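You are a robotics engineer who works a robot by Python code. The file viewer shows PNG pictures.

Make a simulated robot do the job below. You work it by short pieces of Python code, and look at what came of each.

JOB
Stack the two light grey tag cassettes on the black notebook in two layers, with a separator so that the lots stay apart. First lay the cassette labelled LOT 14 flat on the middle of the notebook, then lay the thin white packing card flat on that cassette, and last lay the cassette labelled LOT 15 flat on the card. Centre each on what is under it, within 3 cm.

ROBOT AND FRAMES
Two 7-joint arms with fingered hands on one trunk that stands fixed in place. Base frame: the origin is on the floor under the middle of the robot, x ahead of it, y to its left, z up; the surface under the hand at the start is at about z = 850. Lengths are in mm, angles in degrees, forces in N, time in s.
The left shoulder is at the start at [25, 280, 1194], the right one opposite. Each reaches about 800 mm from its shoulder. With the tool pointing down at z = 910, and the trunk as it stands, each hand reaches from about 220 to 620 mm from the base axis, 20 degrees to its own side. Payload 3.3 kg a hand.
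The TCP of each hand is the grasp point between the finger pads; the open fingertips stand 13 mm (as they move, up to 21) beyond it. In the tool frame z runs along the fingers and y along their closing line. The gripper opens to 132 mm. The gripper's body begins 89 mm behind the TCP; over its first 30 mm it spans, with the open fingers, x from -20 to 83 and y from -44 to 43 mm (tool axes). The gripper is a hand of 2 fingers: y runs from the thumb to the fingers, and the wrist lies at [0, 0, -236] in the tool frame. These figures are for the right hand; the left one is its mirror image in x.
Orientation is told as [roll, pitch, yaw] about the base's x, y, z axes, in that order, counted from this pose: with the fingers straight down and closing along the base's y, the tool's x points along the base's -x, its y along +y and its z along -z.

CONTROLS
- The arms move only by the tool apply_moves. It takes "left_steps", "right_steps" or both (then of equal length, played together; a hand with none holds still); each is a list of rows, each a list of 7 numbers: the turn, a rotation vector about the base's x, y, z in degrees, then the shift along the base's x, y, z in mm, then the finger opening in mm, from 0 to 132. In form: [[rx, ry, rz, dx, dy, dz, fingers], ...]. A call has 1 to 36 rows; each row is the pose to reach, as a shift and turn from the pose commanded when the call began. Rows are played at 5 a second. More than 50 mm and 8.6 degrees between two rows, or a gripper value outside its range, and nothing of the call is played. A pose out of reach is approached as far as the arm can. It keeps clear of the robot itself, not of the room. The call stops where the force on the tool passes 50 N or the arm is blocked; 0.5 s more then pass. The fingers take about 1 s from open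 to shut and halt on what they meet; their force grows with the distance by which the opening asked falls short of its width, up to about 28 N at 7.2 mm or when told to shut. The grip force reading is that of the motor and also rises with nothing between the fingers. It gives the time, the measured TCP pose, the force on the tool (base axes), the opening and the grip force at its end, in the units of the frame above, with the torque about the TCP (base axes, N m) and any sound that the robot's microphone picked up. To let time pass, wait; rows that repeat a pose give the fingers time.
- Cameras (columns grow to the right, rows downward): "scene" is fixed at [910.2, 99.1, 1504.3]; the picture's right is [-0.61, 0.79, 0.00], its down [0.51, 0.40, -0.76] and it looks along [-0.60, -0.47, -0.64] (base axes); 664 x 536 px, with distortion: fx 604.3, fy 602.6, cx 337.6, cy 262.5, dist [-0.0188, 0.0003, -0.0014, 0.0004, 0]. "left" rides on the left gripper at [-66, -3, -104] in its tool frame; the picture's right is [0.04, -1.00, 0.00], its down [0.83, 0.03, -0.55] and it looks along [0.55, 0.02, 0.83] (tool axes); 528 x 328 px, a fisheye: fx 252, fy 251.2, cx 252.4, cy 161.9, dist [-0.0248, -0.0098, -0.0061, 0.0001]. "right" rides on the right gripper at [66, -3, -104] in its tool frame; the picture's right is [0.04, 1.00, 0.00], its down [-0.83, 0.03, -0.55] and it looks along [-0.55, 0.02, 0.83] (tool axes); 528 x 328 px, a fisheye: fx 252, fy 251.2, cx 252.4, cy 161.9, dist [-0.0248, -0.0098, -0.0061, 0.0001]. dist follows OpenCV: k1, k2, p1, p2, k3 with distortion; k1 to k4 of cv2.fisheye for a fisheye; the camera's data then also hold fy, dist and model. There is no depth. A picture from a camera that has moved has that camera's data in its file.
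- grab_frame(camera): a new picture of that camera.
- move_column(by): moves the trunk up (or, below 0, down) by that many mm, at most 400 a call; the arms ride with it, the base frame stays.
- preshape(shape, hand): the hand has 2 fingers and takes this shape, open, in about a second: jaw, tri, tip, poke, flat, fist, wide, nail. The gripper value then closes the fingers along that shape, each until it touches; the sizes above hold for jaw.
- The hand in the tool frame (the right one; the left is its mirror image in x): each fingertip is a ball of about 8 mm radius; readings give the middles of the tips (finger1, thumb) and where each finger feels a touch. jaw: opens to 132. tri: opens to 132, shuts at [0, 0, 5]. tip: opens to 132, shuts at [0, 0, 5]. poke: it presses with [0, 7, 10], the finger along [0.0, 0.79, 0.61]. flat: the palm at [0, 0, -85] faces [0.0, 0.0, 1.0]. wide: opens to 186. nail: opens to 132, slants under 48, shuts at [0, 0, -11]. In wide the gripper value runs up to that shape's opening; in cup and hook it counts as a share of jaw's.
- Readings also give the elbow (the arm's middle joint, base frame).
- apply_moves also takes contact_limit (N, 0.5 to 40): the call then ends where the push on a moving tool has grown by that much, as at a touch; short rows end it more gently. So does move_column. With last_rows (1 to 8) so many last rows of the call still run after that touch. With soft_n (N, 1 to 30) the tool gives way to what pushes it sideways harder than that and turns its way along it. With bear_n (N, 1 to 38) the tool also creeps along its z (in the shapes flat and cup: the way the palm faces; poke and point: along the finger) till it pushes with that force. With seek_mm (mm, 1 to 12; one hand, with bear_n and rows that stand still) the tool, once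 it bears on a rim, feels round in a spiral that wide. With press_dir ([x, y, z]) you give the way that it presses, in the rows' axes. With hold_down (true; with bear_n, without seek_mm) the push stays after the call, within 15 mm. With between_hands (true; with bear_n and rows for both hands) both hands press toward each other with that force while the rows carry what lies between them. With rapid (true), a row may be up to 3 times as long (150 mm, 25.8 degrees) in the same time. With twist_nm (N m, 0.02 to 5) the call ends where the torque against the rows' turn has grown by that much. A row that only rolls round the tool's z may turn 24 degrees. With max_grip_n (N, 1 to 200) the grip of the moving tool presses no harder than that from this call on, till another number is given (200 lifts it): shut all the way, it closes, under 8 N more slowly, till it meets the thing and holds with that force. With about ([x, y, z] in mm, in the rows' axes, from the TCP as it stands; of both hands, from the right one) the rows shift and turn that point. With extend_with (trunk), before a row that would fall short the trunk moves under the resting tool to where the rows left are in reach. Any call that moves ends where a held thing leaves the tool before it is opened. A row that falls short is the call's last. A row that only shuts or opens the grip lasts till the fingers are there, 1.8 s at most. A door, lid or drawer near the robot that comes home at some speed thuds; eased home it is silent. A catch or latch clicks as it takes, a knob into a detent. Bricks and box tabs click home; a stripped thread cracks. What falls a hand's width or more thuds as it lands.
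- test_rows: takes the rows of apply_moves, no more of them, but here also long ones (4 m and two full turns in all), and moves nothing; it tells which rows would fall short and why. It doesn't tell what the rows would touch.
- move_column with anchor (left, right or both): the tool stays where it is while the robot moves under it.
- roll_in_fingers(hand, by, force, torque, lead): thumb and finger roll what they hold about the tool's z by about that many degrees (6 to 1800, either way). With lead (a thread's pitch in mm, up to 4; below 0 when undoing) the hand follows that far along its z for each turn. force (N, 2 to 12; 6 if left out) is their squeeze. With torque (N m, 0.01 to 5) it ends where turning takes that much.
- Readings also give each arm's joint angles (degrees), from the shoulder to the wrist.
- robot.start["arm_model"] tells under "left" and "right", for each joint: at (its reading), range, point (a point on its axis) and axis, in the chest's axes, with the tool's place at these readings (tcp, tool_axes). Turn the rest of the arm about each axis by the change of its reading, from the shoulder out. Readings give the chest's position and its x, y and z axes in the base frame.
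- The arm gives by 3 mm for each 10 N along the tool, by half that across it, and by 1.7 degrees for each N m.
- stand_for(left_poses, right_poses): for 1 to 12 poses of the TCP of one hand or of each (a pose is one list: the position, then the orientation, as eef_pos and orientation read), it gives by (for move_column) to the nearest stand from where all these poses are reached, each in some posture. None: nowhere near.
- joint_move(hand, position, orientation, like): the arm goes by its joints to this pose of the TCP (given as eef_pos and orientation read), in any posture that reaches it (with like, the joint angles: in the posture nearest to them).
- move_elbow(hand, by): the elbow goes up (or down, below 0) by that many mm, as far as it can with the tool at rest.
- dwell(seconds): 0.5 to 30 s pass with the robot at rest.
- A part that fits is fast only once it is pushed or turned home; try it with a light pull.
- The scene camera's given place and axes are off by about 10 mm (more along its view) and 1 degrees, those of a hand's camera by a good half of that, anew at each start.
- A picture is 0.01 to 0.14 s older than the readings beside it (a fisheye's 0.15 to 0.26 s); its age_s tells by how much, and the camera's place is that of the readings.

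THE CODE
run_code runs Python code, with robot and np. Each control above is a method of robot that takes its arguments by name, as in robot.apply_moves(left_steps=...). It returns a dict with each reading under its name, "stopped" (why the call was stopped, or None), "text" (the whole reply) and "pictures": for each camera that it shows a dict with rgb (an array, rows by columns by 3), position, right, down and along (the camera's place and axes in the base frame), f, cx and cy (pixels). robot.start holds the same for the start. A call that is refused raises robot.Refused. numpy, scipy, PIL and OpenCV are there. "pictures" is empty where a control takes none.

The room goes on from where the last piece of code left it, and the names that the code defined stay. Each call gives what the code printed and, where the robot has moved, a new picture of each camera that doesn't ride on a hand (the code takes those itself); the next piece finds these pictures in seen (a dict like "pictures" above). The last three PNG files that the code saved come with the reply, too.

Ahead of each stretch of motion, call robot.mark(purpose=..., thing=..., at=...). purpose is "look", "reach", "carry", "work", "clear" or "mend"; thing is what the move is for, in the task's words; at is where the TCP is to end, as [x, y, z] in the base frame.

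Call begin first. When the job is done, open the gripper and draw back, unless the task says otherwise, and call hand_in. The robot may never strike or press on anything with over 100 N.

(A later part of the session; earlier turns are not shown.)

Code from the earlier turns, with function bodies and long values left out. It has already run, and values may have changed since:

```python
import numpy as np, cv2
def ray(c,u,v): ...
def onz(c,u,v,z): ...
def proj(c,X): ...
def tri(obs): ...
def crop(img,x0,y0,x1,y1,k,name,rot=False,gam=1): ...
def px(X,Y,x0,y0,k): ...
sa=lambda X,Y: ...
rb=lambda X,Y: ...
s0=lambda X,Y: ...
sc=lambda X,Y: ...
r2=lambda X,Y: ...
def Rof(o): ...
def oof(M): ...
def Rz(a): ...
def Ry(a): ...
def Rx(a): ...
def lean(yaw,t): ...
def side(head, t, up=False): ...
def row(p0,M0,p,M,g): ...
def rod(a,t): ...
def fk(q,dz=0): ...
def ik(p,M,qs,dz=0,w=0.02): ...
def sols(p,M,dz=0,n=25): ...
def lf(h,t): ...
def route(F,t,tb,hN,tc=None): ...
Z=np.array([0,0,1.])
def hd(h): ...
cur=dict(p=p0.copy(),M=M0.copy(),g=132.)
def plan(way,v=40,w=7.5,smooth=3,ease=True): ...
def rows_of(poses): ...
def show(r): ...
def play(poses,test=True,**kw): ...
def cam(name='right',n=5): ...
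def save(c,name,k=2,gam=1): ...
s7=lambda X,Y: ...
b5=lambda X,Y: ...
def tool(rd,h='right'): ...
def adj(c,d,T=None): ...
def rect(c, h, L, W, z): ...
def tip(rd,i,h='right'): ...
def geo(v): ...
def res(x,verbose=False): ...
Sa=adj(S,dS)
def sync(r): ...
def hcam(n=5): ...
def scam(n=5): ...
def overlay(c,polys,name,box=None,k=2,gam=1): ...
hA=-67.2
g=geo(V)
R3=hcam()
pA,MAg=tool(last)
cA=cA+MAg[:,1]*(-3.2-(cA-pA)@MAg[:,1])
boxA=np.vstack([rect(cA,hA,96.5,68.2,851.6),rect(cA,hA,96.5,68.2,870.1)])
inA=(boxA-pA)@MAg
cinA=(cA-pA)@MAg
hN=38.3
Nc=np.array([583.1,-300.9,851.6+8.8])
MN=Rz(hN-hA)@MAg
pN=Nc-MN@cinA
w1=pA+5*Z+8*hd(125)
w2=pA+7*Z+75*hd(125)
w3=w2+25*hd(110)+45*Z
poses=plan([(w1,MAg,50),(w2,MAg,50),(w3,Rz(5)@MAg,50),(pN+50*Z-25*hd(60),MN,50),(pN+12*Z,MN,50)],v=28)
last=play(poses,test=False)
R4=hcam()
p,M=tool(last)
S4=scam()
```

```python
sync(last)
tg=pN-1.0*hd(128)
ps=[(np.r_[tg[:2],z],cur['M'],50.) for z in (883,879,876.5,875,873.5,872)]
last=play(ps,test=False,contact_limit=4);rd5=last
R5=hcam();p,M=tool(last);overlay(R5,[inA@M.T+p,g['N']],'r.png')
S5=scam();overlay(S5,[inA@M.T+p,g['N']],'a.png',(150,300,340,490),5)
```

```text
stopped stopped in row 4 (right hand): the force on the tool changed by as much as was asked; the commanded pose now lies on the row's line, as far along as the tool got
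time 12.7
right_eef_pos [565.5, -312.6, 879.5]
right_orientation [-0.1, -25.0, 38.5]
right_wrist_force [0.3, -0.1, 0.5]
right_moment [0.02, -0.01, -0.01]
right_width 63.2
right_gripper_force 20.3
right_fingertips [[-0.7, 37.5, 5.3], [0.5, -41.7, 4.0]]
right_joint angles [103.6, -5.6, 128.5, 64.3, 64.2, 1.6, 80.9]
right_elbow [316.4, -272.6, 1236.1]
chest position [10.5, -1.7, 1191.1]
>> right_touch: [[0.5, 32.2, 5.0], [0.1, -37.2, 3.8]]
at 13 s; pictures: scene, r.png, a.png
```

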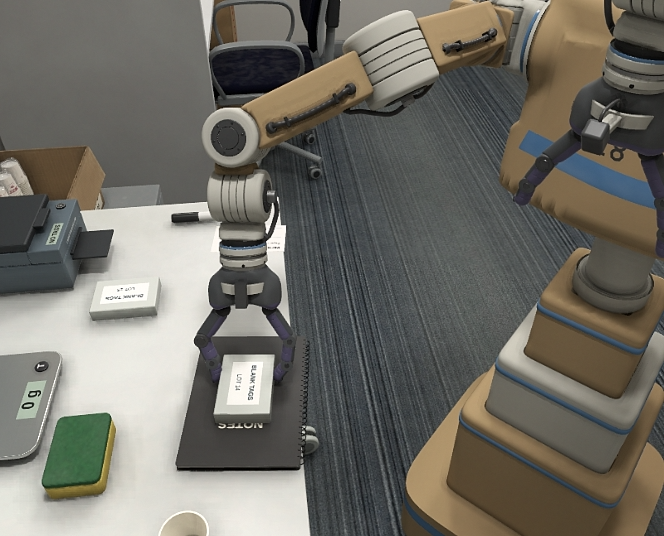

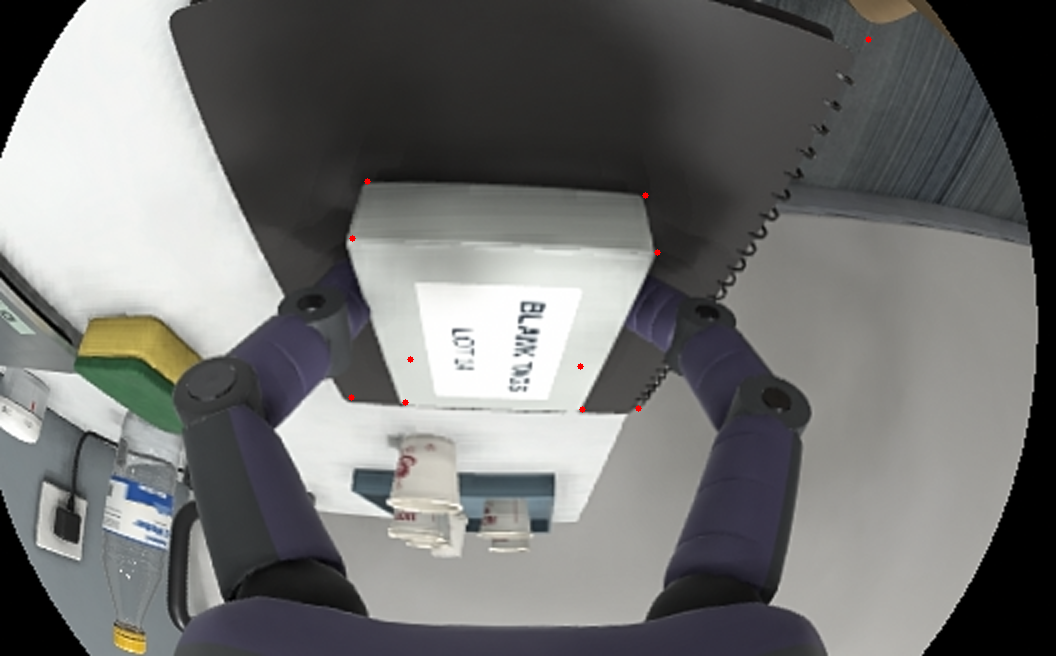

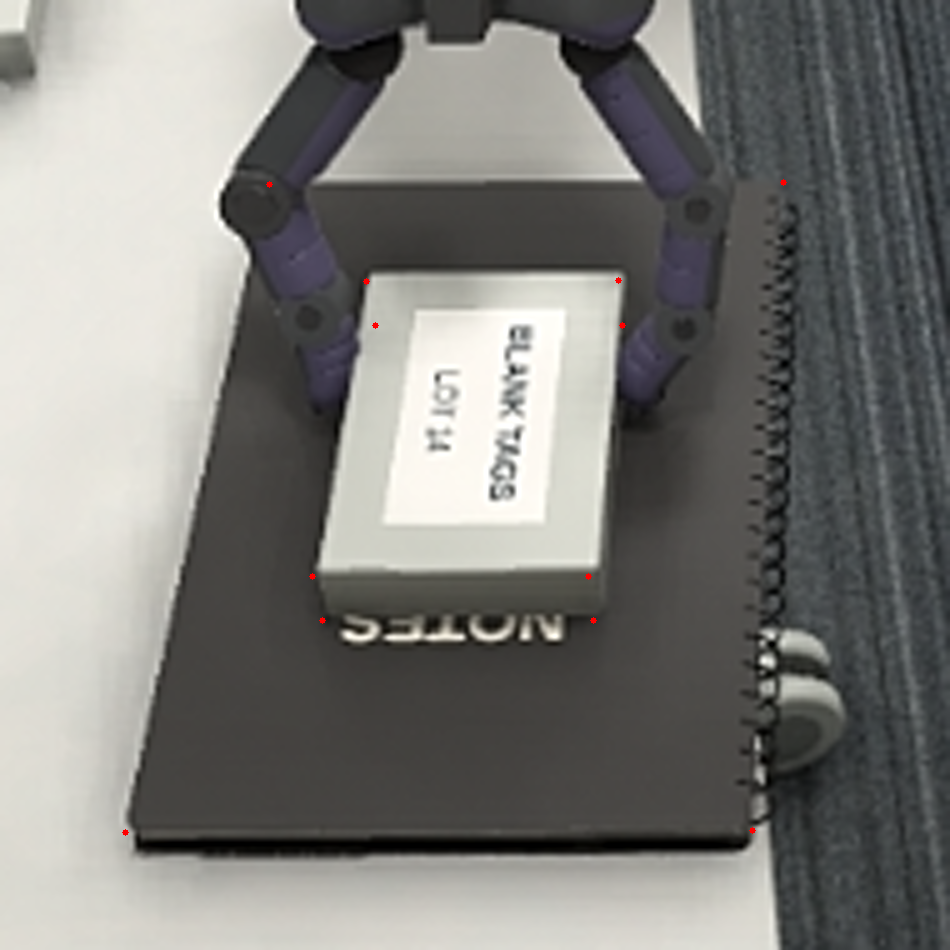

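```python
E=np.array([onz(Sa,*p,851.6) for p in [s0(1043,85),s0(1105,780),sc(875,1015)]]);print(E,E[:,0]-E[:,1])
print(g['C'],g['C'][:,0]-g['C'][:,1])
sync(last)
p5,M5=tool(last)
hC=-51.3;MC=lean(hC,12)
ballC=np.array([331.0,-544.9,851.6+1+8])+5*hd(hC)
pC=ballC-5*MC[:,2]
robot.mark(purpose='clear',thing='cassette LOT 14',at=list(map(float,p5-30*M5[:,2])))
up=p5-30*M5[:,2]
last=play([(p5,M5,74.),(p5,M5,86.),(p5-10*M5[:,2],M5,88.),(up,M5,88.)],test=False)
robot.mark(purpose='reach',thing='packing card',at=list(map(float,pC+12*Z)))
poses=plan([(up+14*Z-30*hd(40),Rz(-6)@M5,88),(pC+45*Z+15*hd(45),MC,34),(pC+12*Z,MC,34)],v=35)
last=play(poses);rd6=last
R6=hcam();overlay(R6,[g['C'],E],'r.png')
S6=scam();overlay(S6,[g['C'],g['N'],g['B']],'a.png',(70,180,340,490),3)
```

```text
[[ 201.8 -592.7  851.6]
 [ 462.  -331.2  851.6]
 [ 634.6 -156.2  851.6]] [794.5 793.3 790.8]
[[ 320.7 -471.8  852.1]
 [ 400.  -570.9  852.1]
 [ 341.3 -617.9  852.1]
 [ 262.  -518.8  852.1]] [792.5 970.9 959.2 780.8]
stopped None
time 15.0
right_eef_pos [555.6, -320.0, 906.9]
right_orientation [-0.2, -25.0, 38.5]
right_wrist_force [0.2, 0.7, 0.0]
right_moment [0.04, 0.01, 0.0]
right_width 86.6
right_gripper_force 0.0
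right_fingertips [[0.8, 50.9, 4.2], [-0.5, -51.8, 5.0]]
right_joint angles [107.6, -6.7, 126.2, 69.8, 67.6, 1.7, 78.3]
right_elbow [309.9, -268.5, 1256.6]
chest position [10.2, -1.6, 1191.1]
stopped None
time 18.4
right_eef_pos [331.1, -547.4, 877.9]
right_orientation [-0.1, -11.7, -51.2]
right_wrist_force [0.1, -0.3, 1.0]
right_moment [0.01, 0.0, 0.0]
right_width 32.9
right_gripper_force 0.1
right_fingertips [[-0.8, 24.7, 5.3], [-0.5, -25.6, 4.6]]
right_joint angles [110.8, 3.0, 115.7, 108.3, 52.8, 0.0, 120.9]
right_elbow [303.5, -322.0, 1276.2]
chest position [8.9, -1.2, 1191.9]
at 18 s; pictures: scene, r.png, a.png
```

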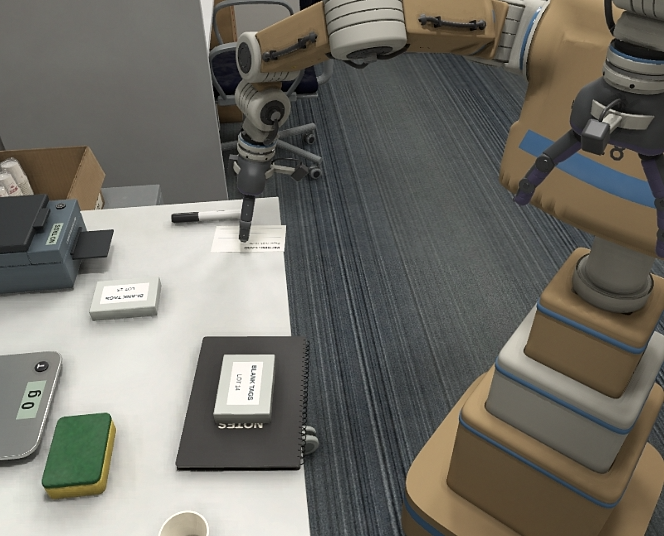

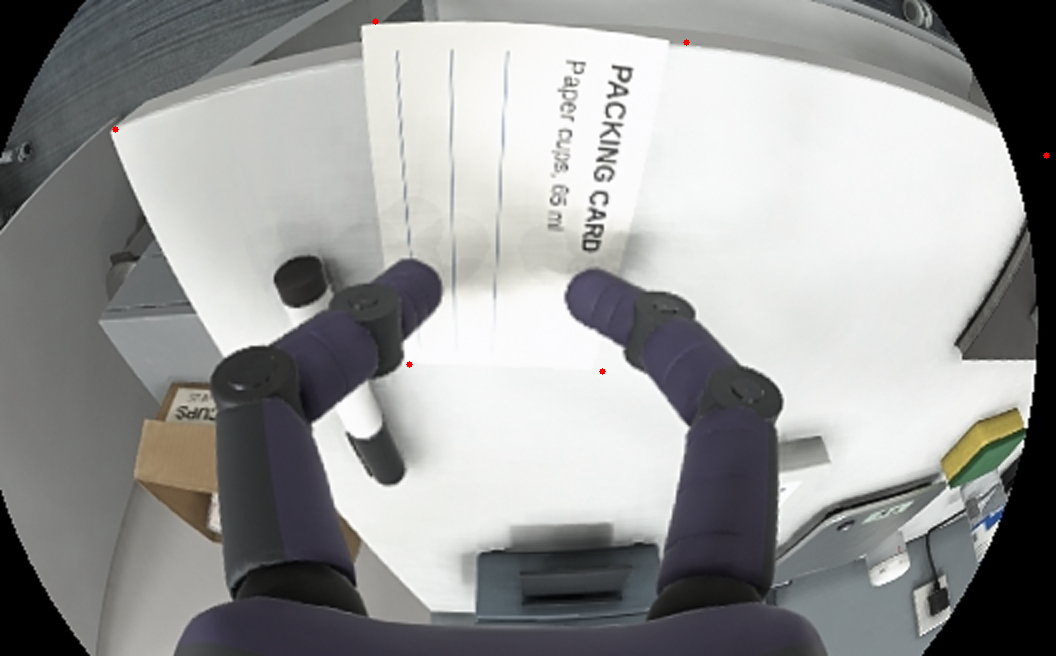

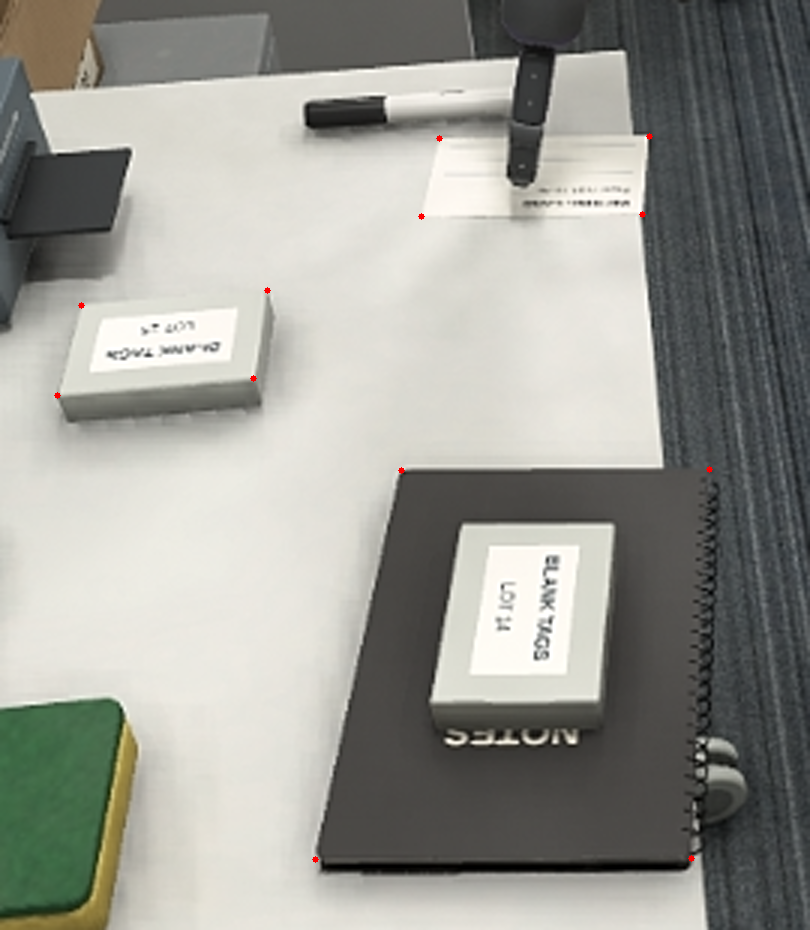

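```python
sync(last)
robot.mark(purpose='work',thing='packing card',at=[float(cur['p'][0]),float(cur['p'][1]),865.])
ps=[(np.r_[cur['p'][:2],z],cur['M'],34.) for z in (873,869,866.5,864.5,862.5,860.5)]
last=play(ps,test=False,contact_limit=2.5);rd7=last
print(tip(last,0),tip(last,1))
R7=hcam();overlay(R7,[g['C'],E],'r.png')
```

```text
stopped stopped in row 5 (right hand): the force on the tool changed by as much as was asked; the commanded pose now lies on the row's line, as far along as the tool got
time 19.9
right_eef_pos [332.1, -547.2, 867.1]
right_orientation [-0.1, -11.7, -51.2]
right_wrist_force [-0.7, 0.0, 1.1]
right_moment [0.02, 0.0, 0.01]
right_width 32.9
right_gripper_force 0.0
right_fingertips [[-0.8, 24.7, 5.3], [-0.5, -25.6, 4.6]]
right_joint angles [109.1, 3.6, 116.9, 107.3, 52.2, -1.3, 121.6]
right_elbow [303.1, -322.4, 1267.9]
chest position [8.8, -1.2, 1191.9]
[ 352.5 -533.2  862. ] [ 313.  -564.3  862.7]
at 20 s; pictures: scene, r.png
```

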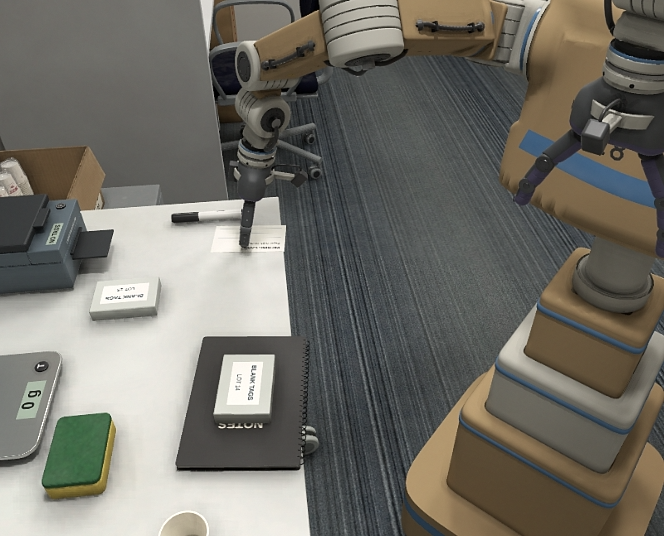

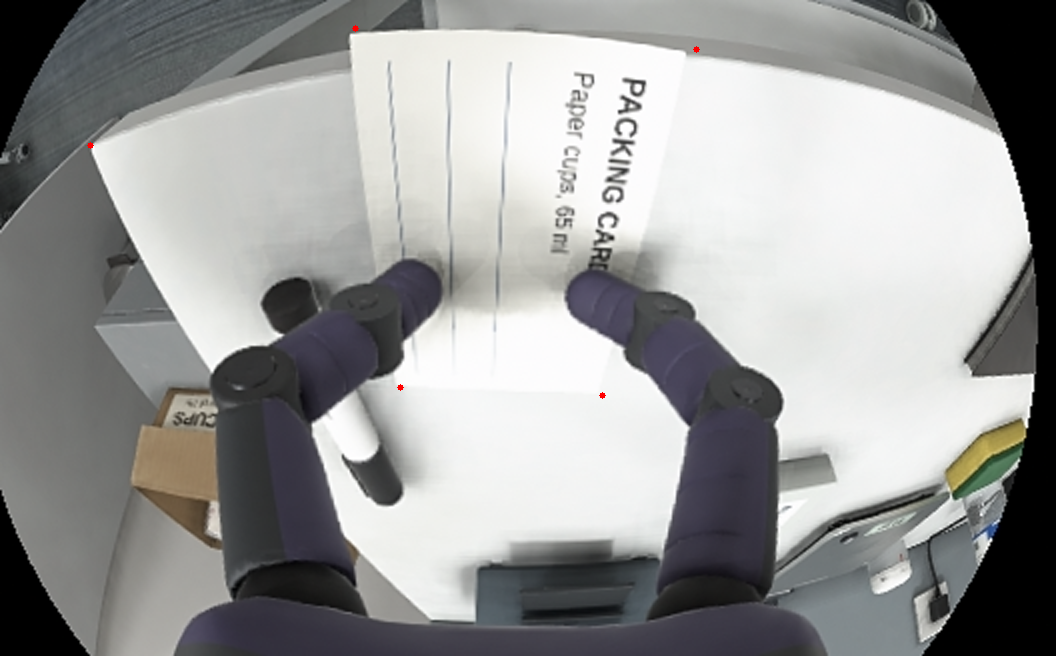

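```python
sync(last)
pe=cur['p']-36*hd(hC)
robot.mark(purpose='work',thing='packing card',at=list(map(float,pe)))
ps=[(cur['p']-d*hd(hC),cur['M'],34.) for d in (0,2,6,12,18,24,30,34,36)]
last=play(ps,test=False,bear_n=3,press_dir=[0,0,-1]);rd8=last
print(tip(last,0),tip(last,1))
Cn=g['C']-36*hd(hC)+2*Z
R8=hcam();overlay(R8,[Cn,E],'r.png')
S8=scam();overlay(S8,[Cn],'a.png',(190,170,330,280),7)
```

```text
stopped None
time 22.2
right_eef_pos [310.7, -520.1, 864.4]
right_orientation [0.0, -11.8, -51.1]
right_wrist_force [-0.5, -0.3, -0.4]
right_moment [-0.02, -0.02, -0.04]
right_width 29.9
right_gripper_force 0.0
right_fingertips [[-0.2, 17.9, 3.2], [0.6, -20.8, 2.7]]
right_joint angles [109.7, -0.6, 117.3, 117.1, 52.6, -6.0, 117.9]
right_elbow [307.8, -301.1, 1269.7]
chest position [8.8, -1.1, 1191.9]
>> right_touch: [-, [4.3, -23.6, 12.4]]
[ 325.2 -509.5  861.3] [ 294.5 -533.1  861.6]
at 22 s; pictures: scene, r.png, a.png
```

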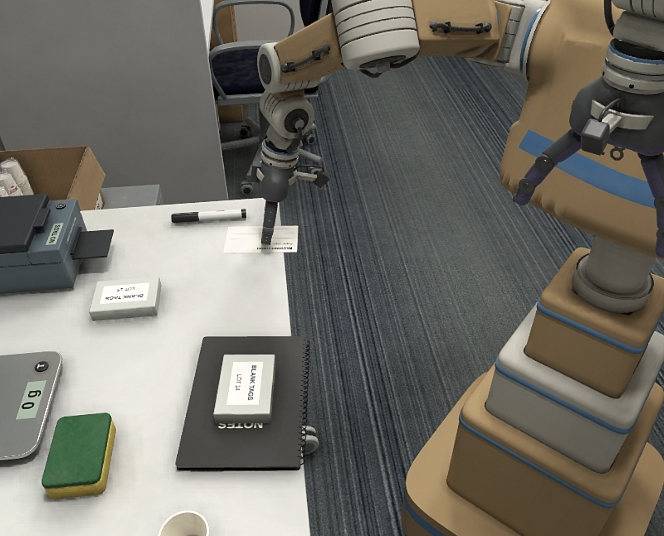

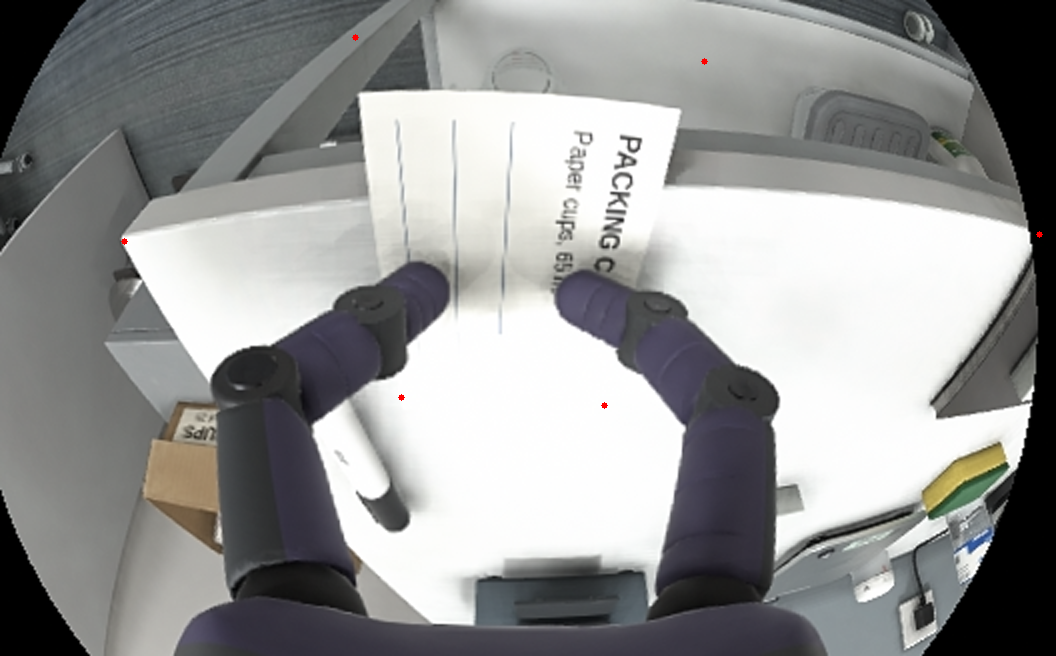

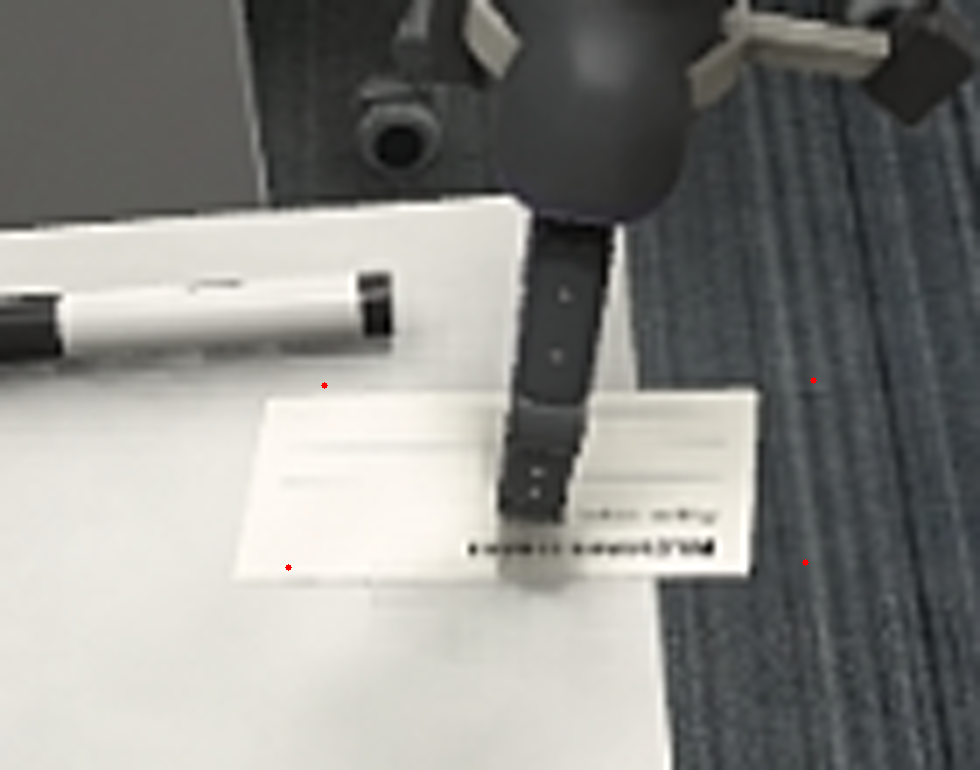

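```python
sync(last)
pe=cur['p']-13*hd(hC)
robot.mark(purpose='work',thing='packing card',at=list(map(float,pe)))
ps=[(cur['p']-d*hd(hC),cur['M'],34.) for d in (0,1,4,7,10,13)]
last=play(ps,test=False,bear_n=3,press_dir=[0,0,-1]);rd9=last
print(tip(last,0),tip(last,1))
Cn=g['C']-35*hd(hC)+1*Z
R9=hcam();overlay(R9,[Cn,E],'r.png',gam=2)
S9=scam();overlay(S9,[Cn],'a.png',(190,170,330,280),7)
```

```text
stopped None
time 23.9
right_eef_pos [302.1, -507.6, 864.9]
right_orientation [0.1, -11.7, -51.1]
right_wrist_force [0.7, -2.1, 2.5]
right_moment [-0.01, -0.02, -0.01]
right_width 33.3
right_gripper_force 0.0
right_fingertips [[0.4, 24.9, 6.1], [-0.3, -27.0, 4.8]]
right_joint angles [110.0, -2.0, 117.3, 120.4, 52.9, -7.4, 116.6]
right_elbow [306.0, -296.0, 1272.0]
chest position [8.5, -0.7, 1192.0]
>> right_touch: [[4.9, 24.8, 14.5], [6.0, -30.1, 14.7]]
[ 322.  -492.6  858.9] [ 281.9 -525.5  860.2]
at 24 s; pictures: scene, r.png, a.png
```

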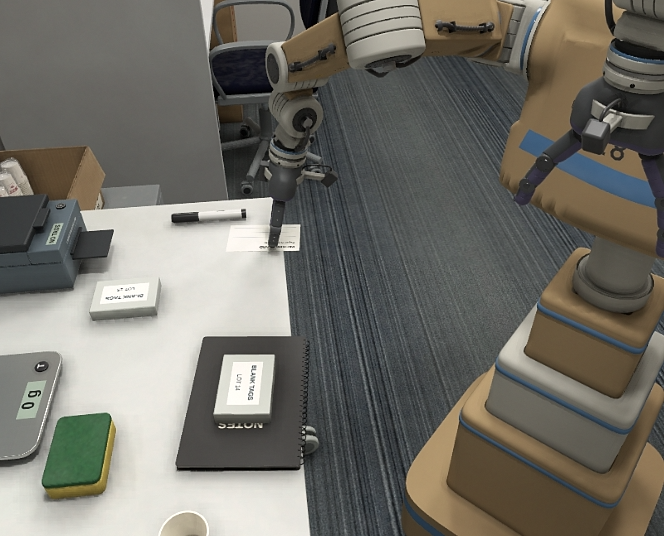

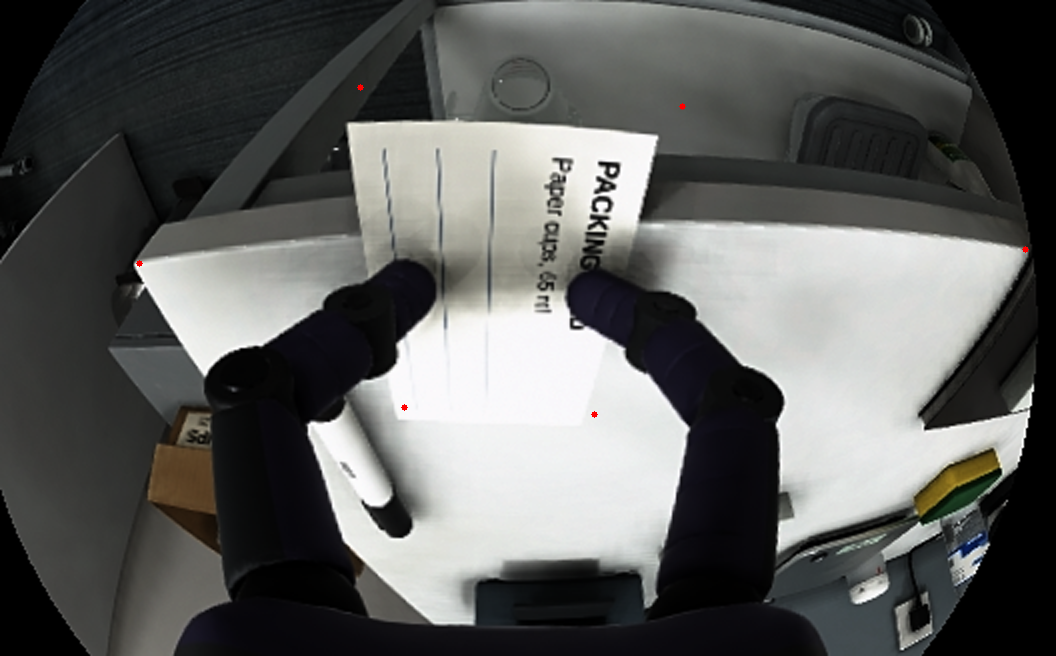

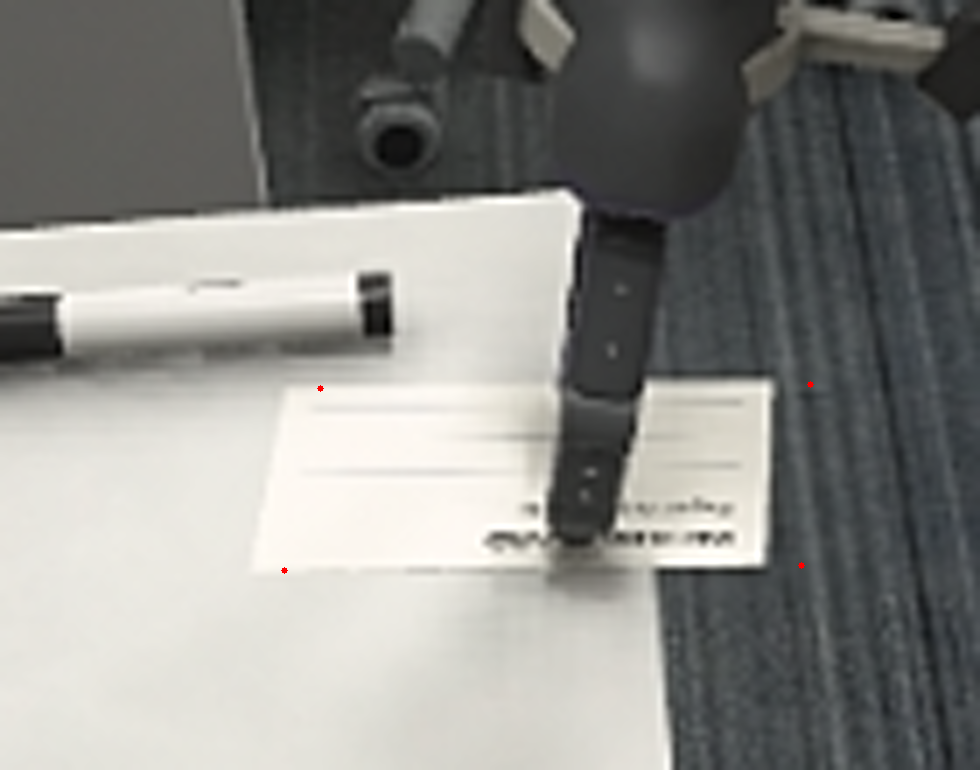

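```python
crop(R9['rgb'],150,40,350,230,6,'a.png',gam=2.5)
for z in (850.5,852):
    q=np.array([onz(R9,*r2(*u),z) for u in [(658,135),(584,425),(397,419),(347,123)]]);print(z,q,q.mean(0),np.linalg.norm(q-np.roll(q,-1,0),axis=1),q[:,0]-q[:,1])
    d=(q[1]+q[2]-q[0]-q[3]);print(np.degrees(np.arctan2(d[1],d[0])))
    e=np.array([onz(R9,*r2(*u),z) for u in [(250,243),(358,234),(638,221),(800,225)]]);print(e,e[:,0]-e[:,1])
s9=lambda X,Y: px(X,Y,190,170,7)
q=np.array([onz(S9,*s9(*u),851) for u in [(767,567),(251,571),(283,386),(776,379)]]);print(q,q.mean(0),q[:,0]-q[:,1])
# LOT 14 as it lies
s6=lambda X,Y: px(X,Y,70,180,3)
q=np.array([onz(S6,*s6(*u),881.5) for u in [(616,523),(603,702),(430,702),(462,523)]]);print(q,q.mean(0))
q=np.array([onz(Sa,*u,863) for u in [sc(258,98),sc(878,100),sc(843,877),sc(90,877)]]);print(q.mean(0))
p,M=tool(rd5);print(p+M@cinA)
```

```text
850.5 [[ 302.1 -454.3  850.5]
 [ 384.7 -554.1  850.5]
 [ 323.9 -604.1  850.5]
 [ 242.8 -502.8  850.5]] [ 313.4 -528.8  850.5] [129.5  78.7 129.8  76.6] [756.4 938.8 928.  745.6]
-50.87913885357703
[[ 237.3 -555.8  850.5]
 [ 263.5 -530.6  850.5]
 [ 318.9 -475.   850.5]
 [ 356.3 -437.9  850.5]] [793.1 794.1 793.9 794.3]
852 [[ 301.3 -454.1  852. ]
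 [ 382.8 -552.6  852. ]
 [ 322.8 -602.   852. ]
 [ 242.8 -502.   852. ]] [ 312.4 -527.7  852. ] [127.8  77.7 128.1  75.6] [755.5 935.4 924.8 744.7]
-50.879138853577054
[[ 237.3 -554.3  852. ]
 [ 263.3 -529.4  852. ]
 [ 317.9 -474.6  852. ]
 [ 354.8 -438.   852. ]] [791.6 792.7 792.5 792.8]
[[ 302.5 -452.3  851. ]
 [ 381.7 -551.9  851. ]
 [ 322.9 -601.1  851. ]
 [ 241.9 -501.5  851. ]] [ 312.3 -526.7  851. ] [754.9 933.6 924.  743.5]
[[ 520.7 -305.7  881.5]
 [ 596.3 -243.7  881.5]
 [ 640.4 -300.1  881.5]
 [ 563.8 -360.9  881.5]] [ 580.3 -302.6  881.5]
[ 584.6 -299.5  863. ]
[ 584.1 -301.9  864.4]
at 24 s; pictures: a.png
```

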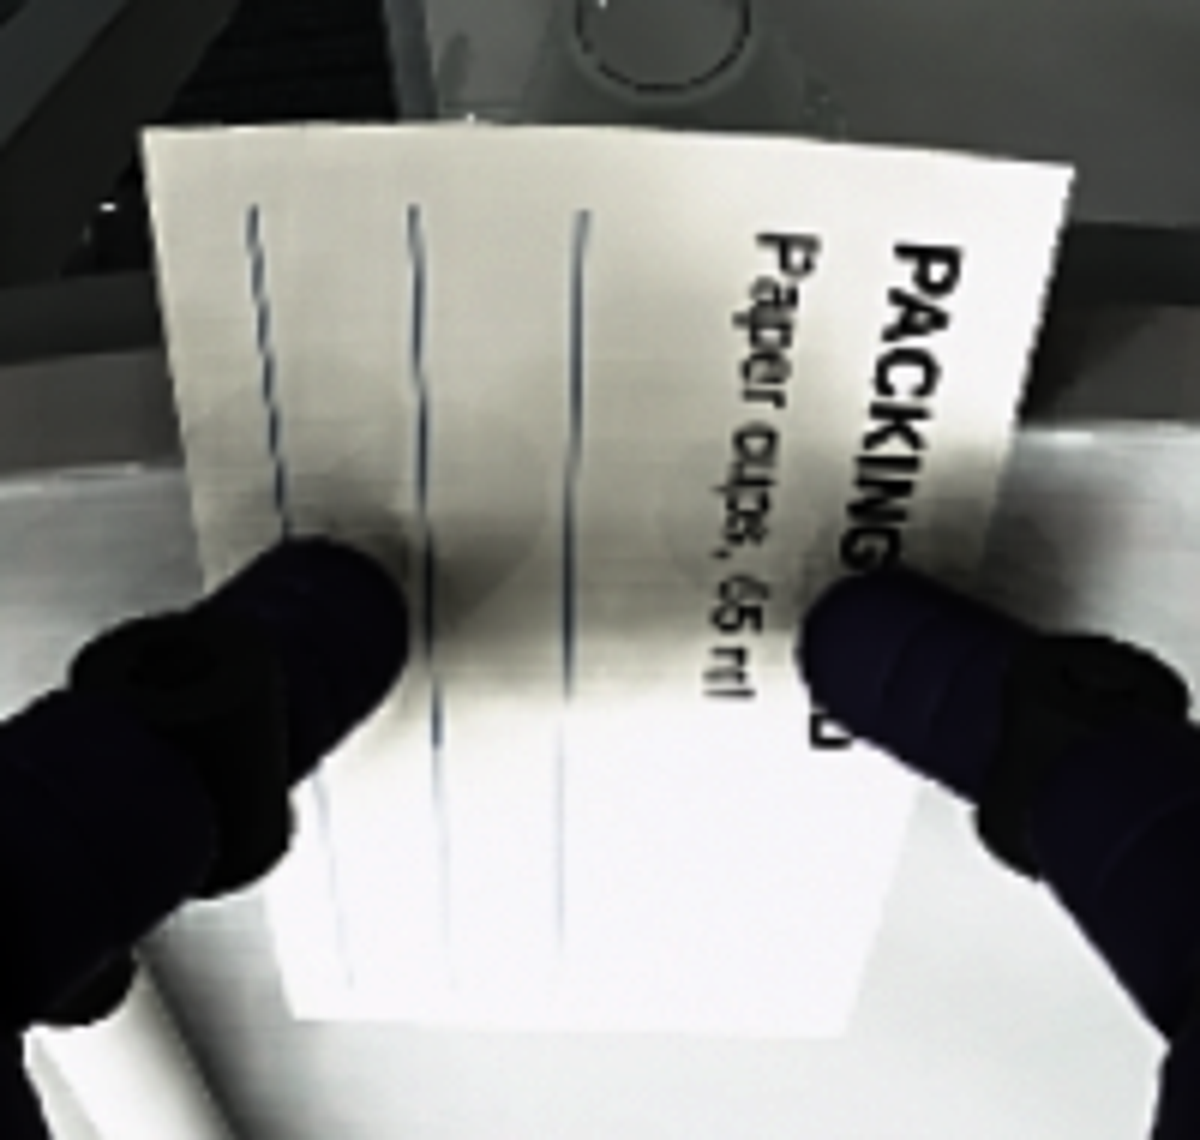

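```python
sync(last)
hC=-50.9;Cc=np.array([312.6,-527.7,851.3])
MC=lean(-49.3,11)
ballC=Cc-(63.7-13.5)*hd(hC)+0.5*hd(hC+90)
gC=ballC-5*MC[:,2]
robot.mark(purpose='reach',thing='packing card',at=list(map(float,gC)))
p=cur['p'].copy();M=cur['M']
hi=np.r_[gC[:2],875.]
ps=[(p+4*Z,M,34.),(p+10*Z+.1*(hi-p)*[1,1,0],M,40.),(np.r_[(p+.4*(hi-p))[:2],879],MC,64.),(np.r_[(p+.75*(hi-p))[:2],879],MC,86.),(hi+2*Z,MC,91.),(hi-3*Z,MC,91.)]
last=play(ps)
print(gC,tip(last,0),tip(last,1))
R10=hcam();Cn=rect(Cc,hC,127.5,76.5,851.4)
ol=[tip(last,i)*[1,1,0]+851.4*Z for i in (0,1)]
overlay(R10,[Cn,ol],'r.png',gam=1.5)
```

```text
stopped None
time 25.6
right_eef_pos [280.3, -488.8, 871.5]
right_orientation [0.0, -11.1, -49.7]
right_wrist_force [0.5, -0.9, 0.7]
right_moment [-0.01, 0.02, -0.01]
right_width 89.8
right_gripper_force 0.1
right_fingertips [[-0.3, 53.0, 6.1], [0.1, -53.9, 5.2]]
right_joint angles [111.4, -3.9, 116.7, 127.7, 54.5, -9.4, 110.4]
right_elbow [305.8, -286.4, 1278.5]
chest position [8.7, -1.0, 1191.9]
[ 280.7 -487.7  856.2] [ 321.7 -455.6  865.6] [ 239.8 -524.4  866.4]
at 26 s; pictures: scene, r.png
```

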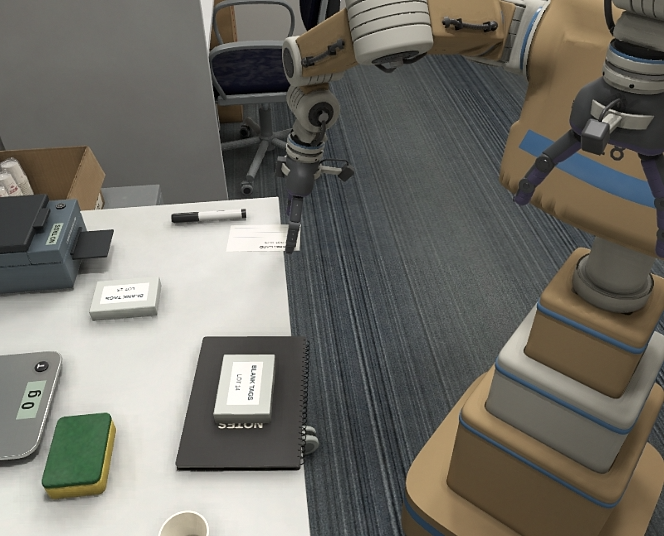

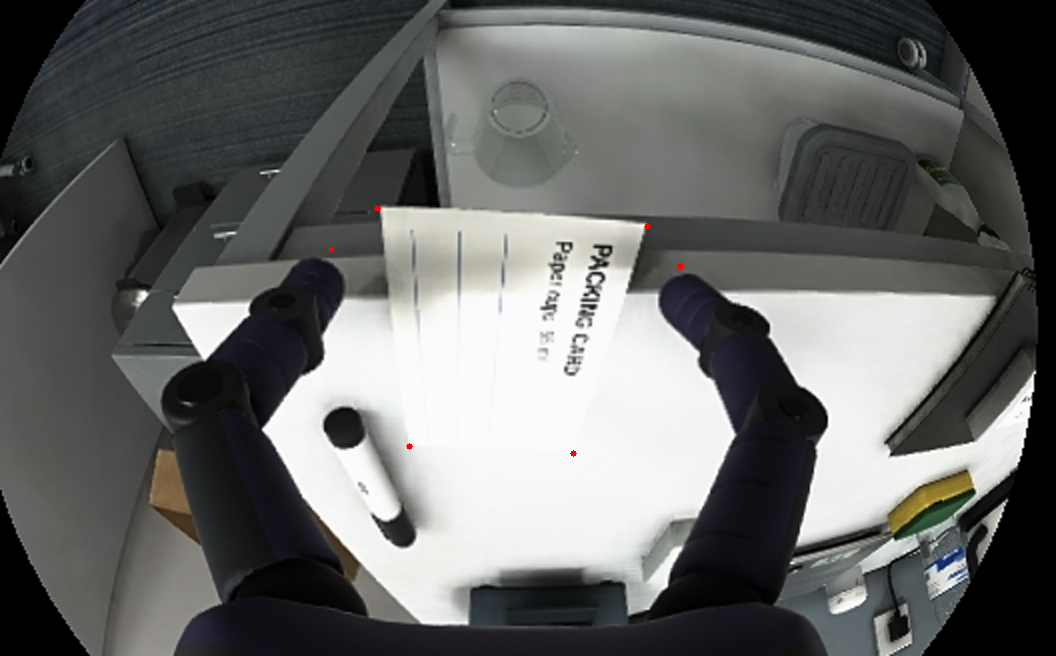

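```python
sync(last)
ps=[(np.r_[gC[:2],z],cur['M'],91.) for z in (866.5,861.5,858,856.3)]
last=play(ps,test=False,contact_limit=3);rd11=last
print(tip(last,0),tip(last,1))
R11=hcam();overlay(R11,[Cn,[tip(last,0),tip(last,1)]],'r.png',box=(120,70,400,260),k=4,gam=1.5)
S11=scam();overlay(S11,[Cn,[tip(last,0),tip(last,1)]],'a.png',(200,180,340,290),7)
```

```text
stopped None
time 26.8
right_eef_pos [281.1, -488.7, 857.4]
right_orientation [-0.1, -11.1, -49.6]
right_wrist_force [0.2, 0.1, 0.3]
right_moment [0.02, -0.01, 0.02]
right_width 89.9
right_gripper_force 0.1
right_fingertips [[-0.3, 53.0, 6.1], [0.1, -53.9, 5.2]]
right_joint angles [108.9, -3.3, 118.3, 126.5, 54.0, -11.7, 111.6]
right_elbow [307.4, -287.8, 1266.1]
chest position [8.7, -0.9, 1191.9]
[ 322.4 -455.5  851.4] [ 240.6 -524.3  852.4]
at 27 s; pictures: scene, r.png, a.png
```

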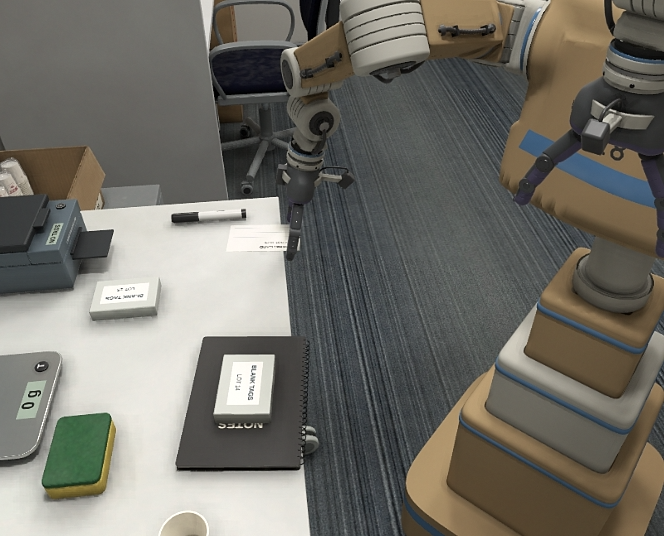

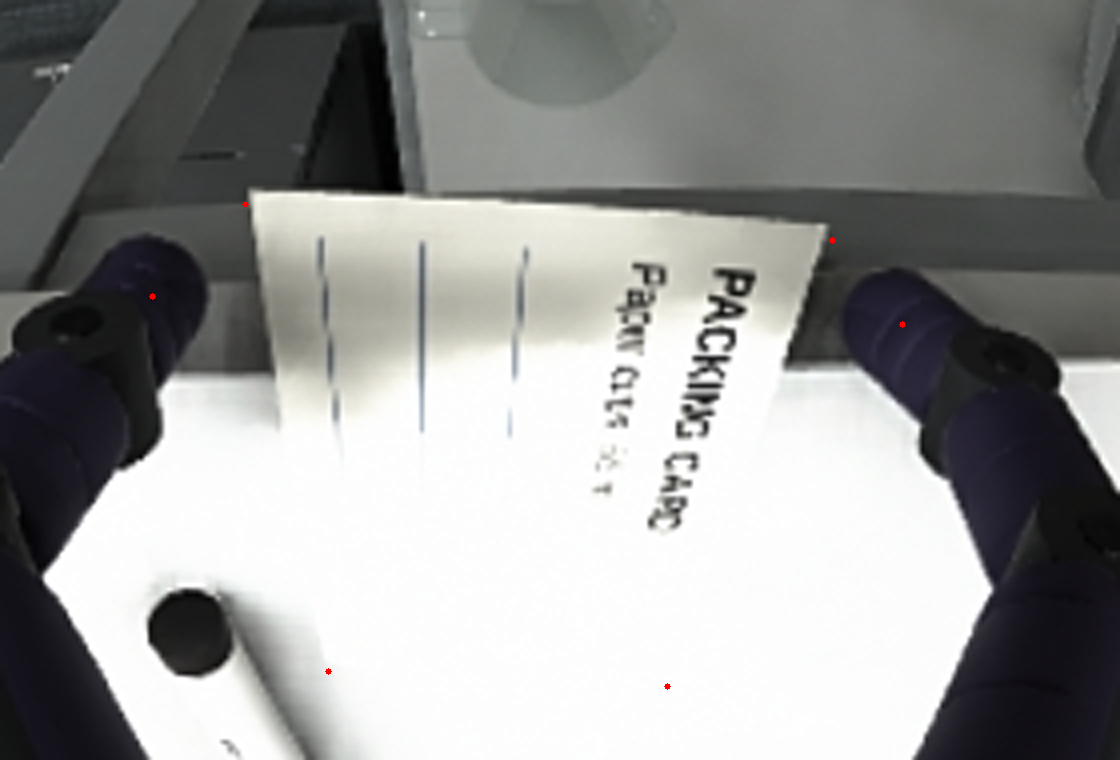

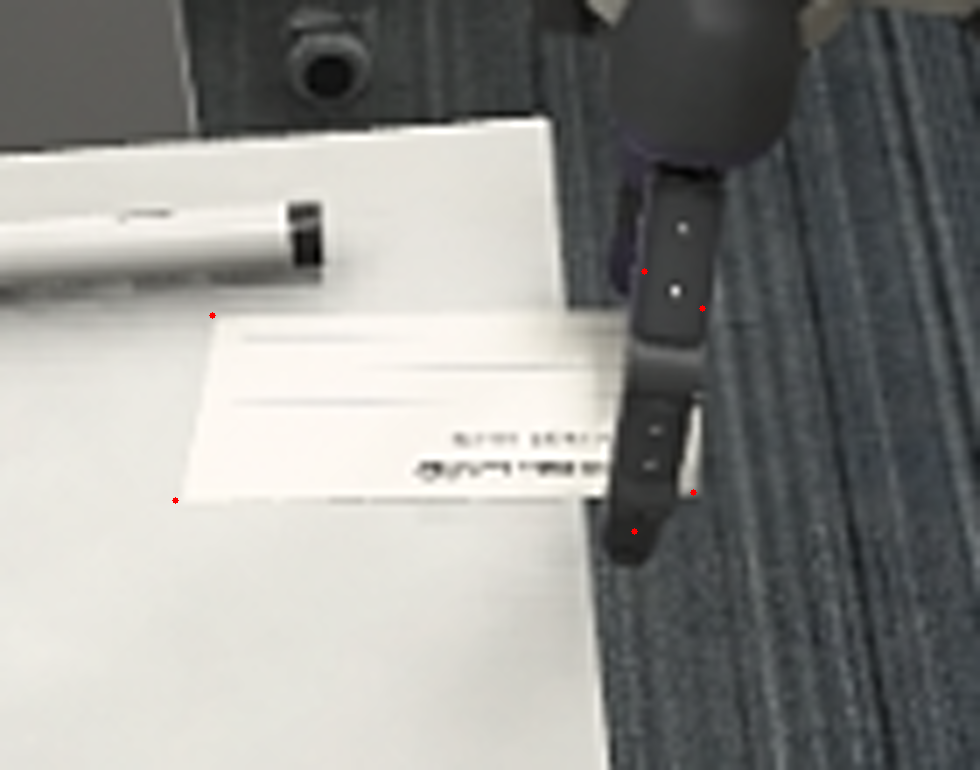

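```python
sync(last)
pp=cur['p']-2.3*Z
last=play([(pp,cur['M'],86.),(pp,cur['M'],66.)],test=False,max_grip_n=4);rd12=last
print(tip(last,0),tip(last,1))
R12=hcam();overlay(R12,[Cn,[tip(last,0),tip(last,1)]],'r.png',box=(120,70,400,260),k=4,gam=1.5)
S12=scam();overlay(S12,[Cn,[tip(last,0),tip(last,1)]],'a.png',(200,180,340,290),7)
```

```text
stopped None
time 28.7
right_eef_pos [279.3, -487.5, 853.9]
right_orientation [0.0, -11.0, -49.7]
right_wrist_force [-0.3, -0.2, 0.6]
right_moment [-0.01, 0.0, 0.0]
right_width 59.9
right_gripper_force 1.9
right_fingertips [[-0.2, 36.5, 5.6], [0.0, -39.8, 5.4]]
right_joint angles [108.4, -3.3, 118.7, 126.3, 53.9, -12.2, 112.0]
right_elbow [305.6, -288.1, 1263.6]
chest position [8.7, -0.9, 1191.9]
>> right_touch: [[-0.2, 41.8, -14.7], [-0.9, -32.2, 2.5]]
[ 308.  -464.9  848.4] [ 249.6 -514.   848.6]
at 29 s; pictures: scene, r.png, a.png
```

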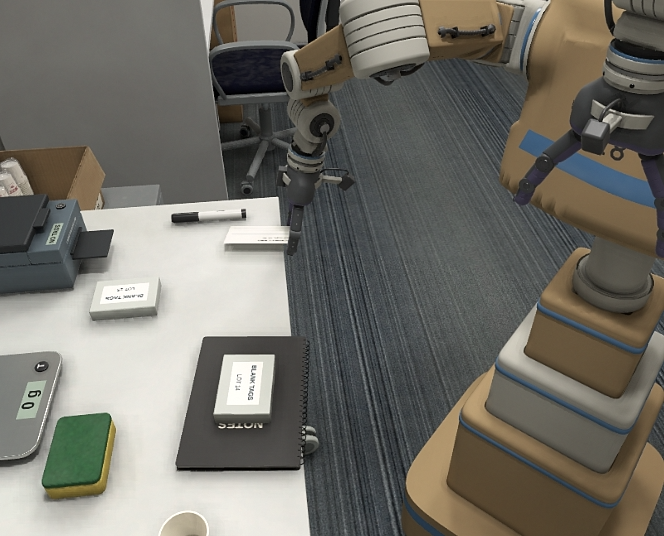

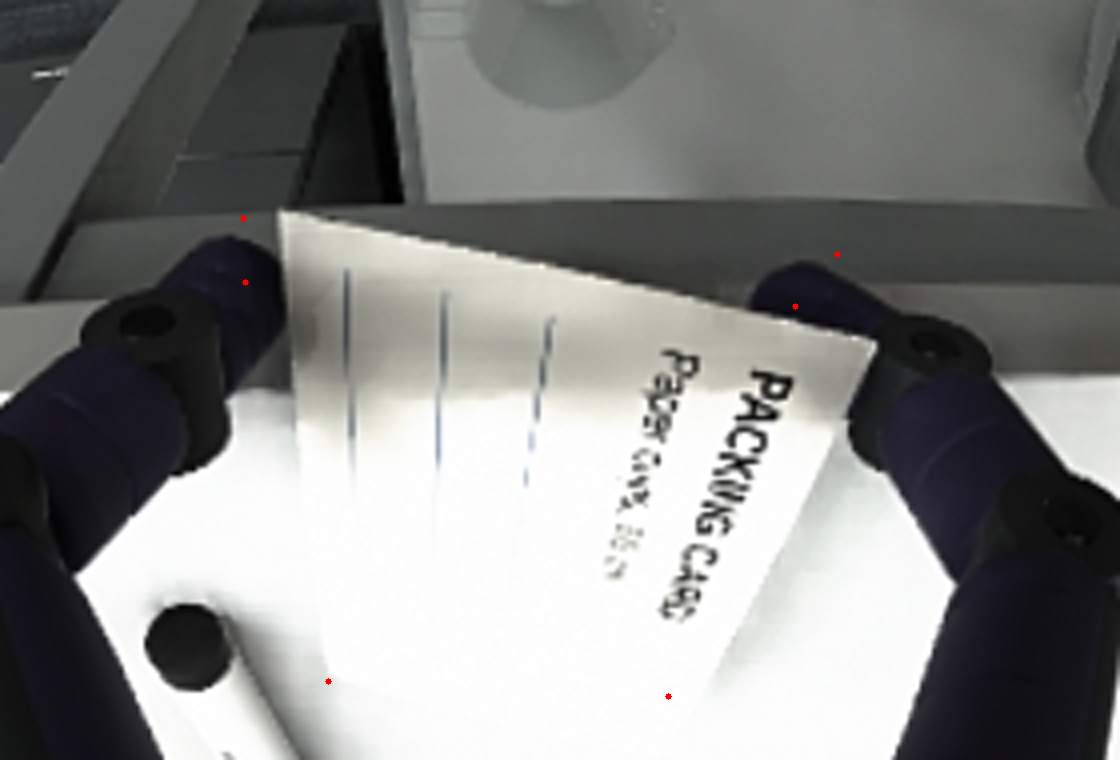

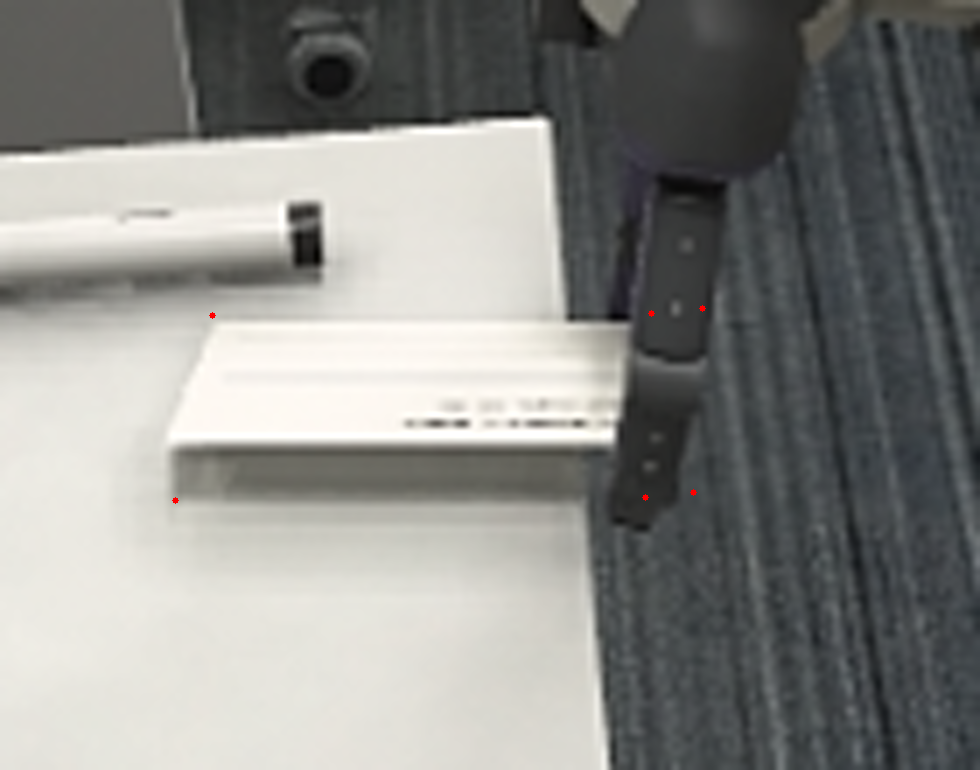

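```python
sync(last)
p=cur['p'].copy();M=cur['M']
robot.mark(purpose='carry',thing='packing card',at=list(map(float,p+22*Z)))
last=play([(p,M,60.),(p+3*Z,M,60.),(p+9*Z,M,60.),(p+16*Z,M,60.),(p+22*Z,M,60.)],test=False,max_grip_n=4);rd13=last
print(tip(last,0),tip(last,1))
R13=hcam();save(R13,'r.png',2,2)
S13=scam();overlay(S13,[Cn,[tip(last,0),tip(last,1)]],'a.png',(200,180,340,290),7)
```

```text
stopped None
time 30.2
right_eef_pos [281.5, -488.7, 875.1]
right_orientation [0.0, -11.2, -49.6]
right_wrist_force [0.3, 0.0, 0.6]
right_moment [-0.04, -0.04, 0.02]
right_width 60.1
right_gripper_force 0.0
right_fingertips [[-0.3, 38.1, 5.3], [-0.3, -38.9, 5.2]]
right_joint angles [111.8, -4.3, 116.0, 128.1, 54.9, -8.8, 110.3]
right_elbow [303.6, -283.0, 1281.6]
chest position [8.7, -0.9, 1191.9]
[ 311.4 -465.   870. ] [ 252.7 -514.9  870.1]
at 30 s; pictures: scene, r.png, a.png
```

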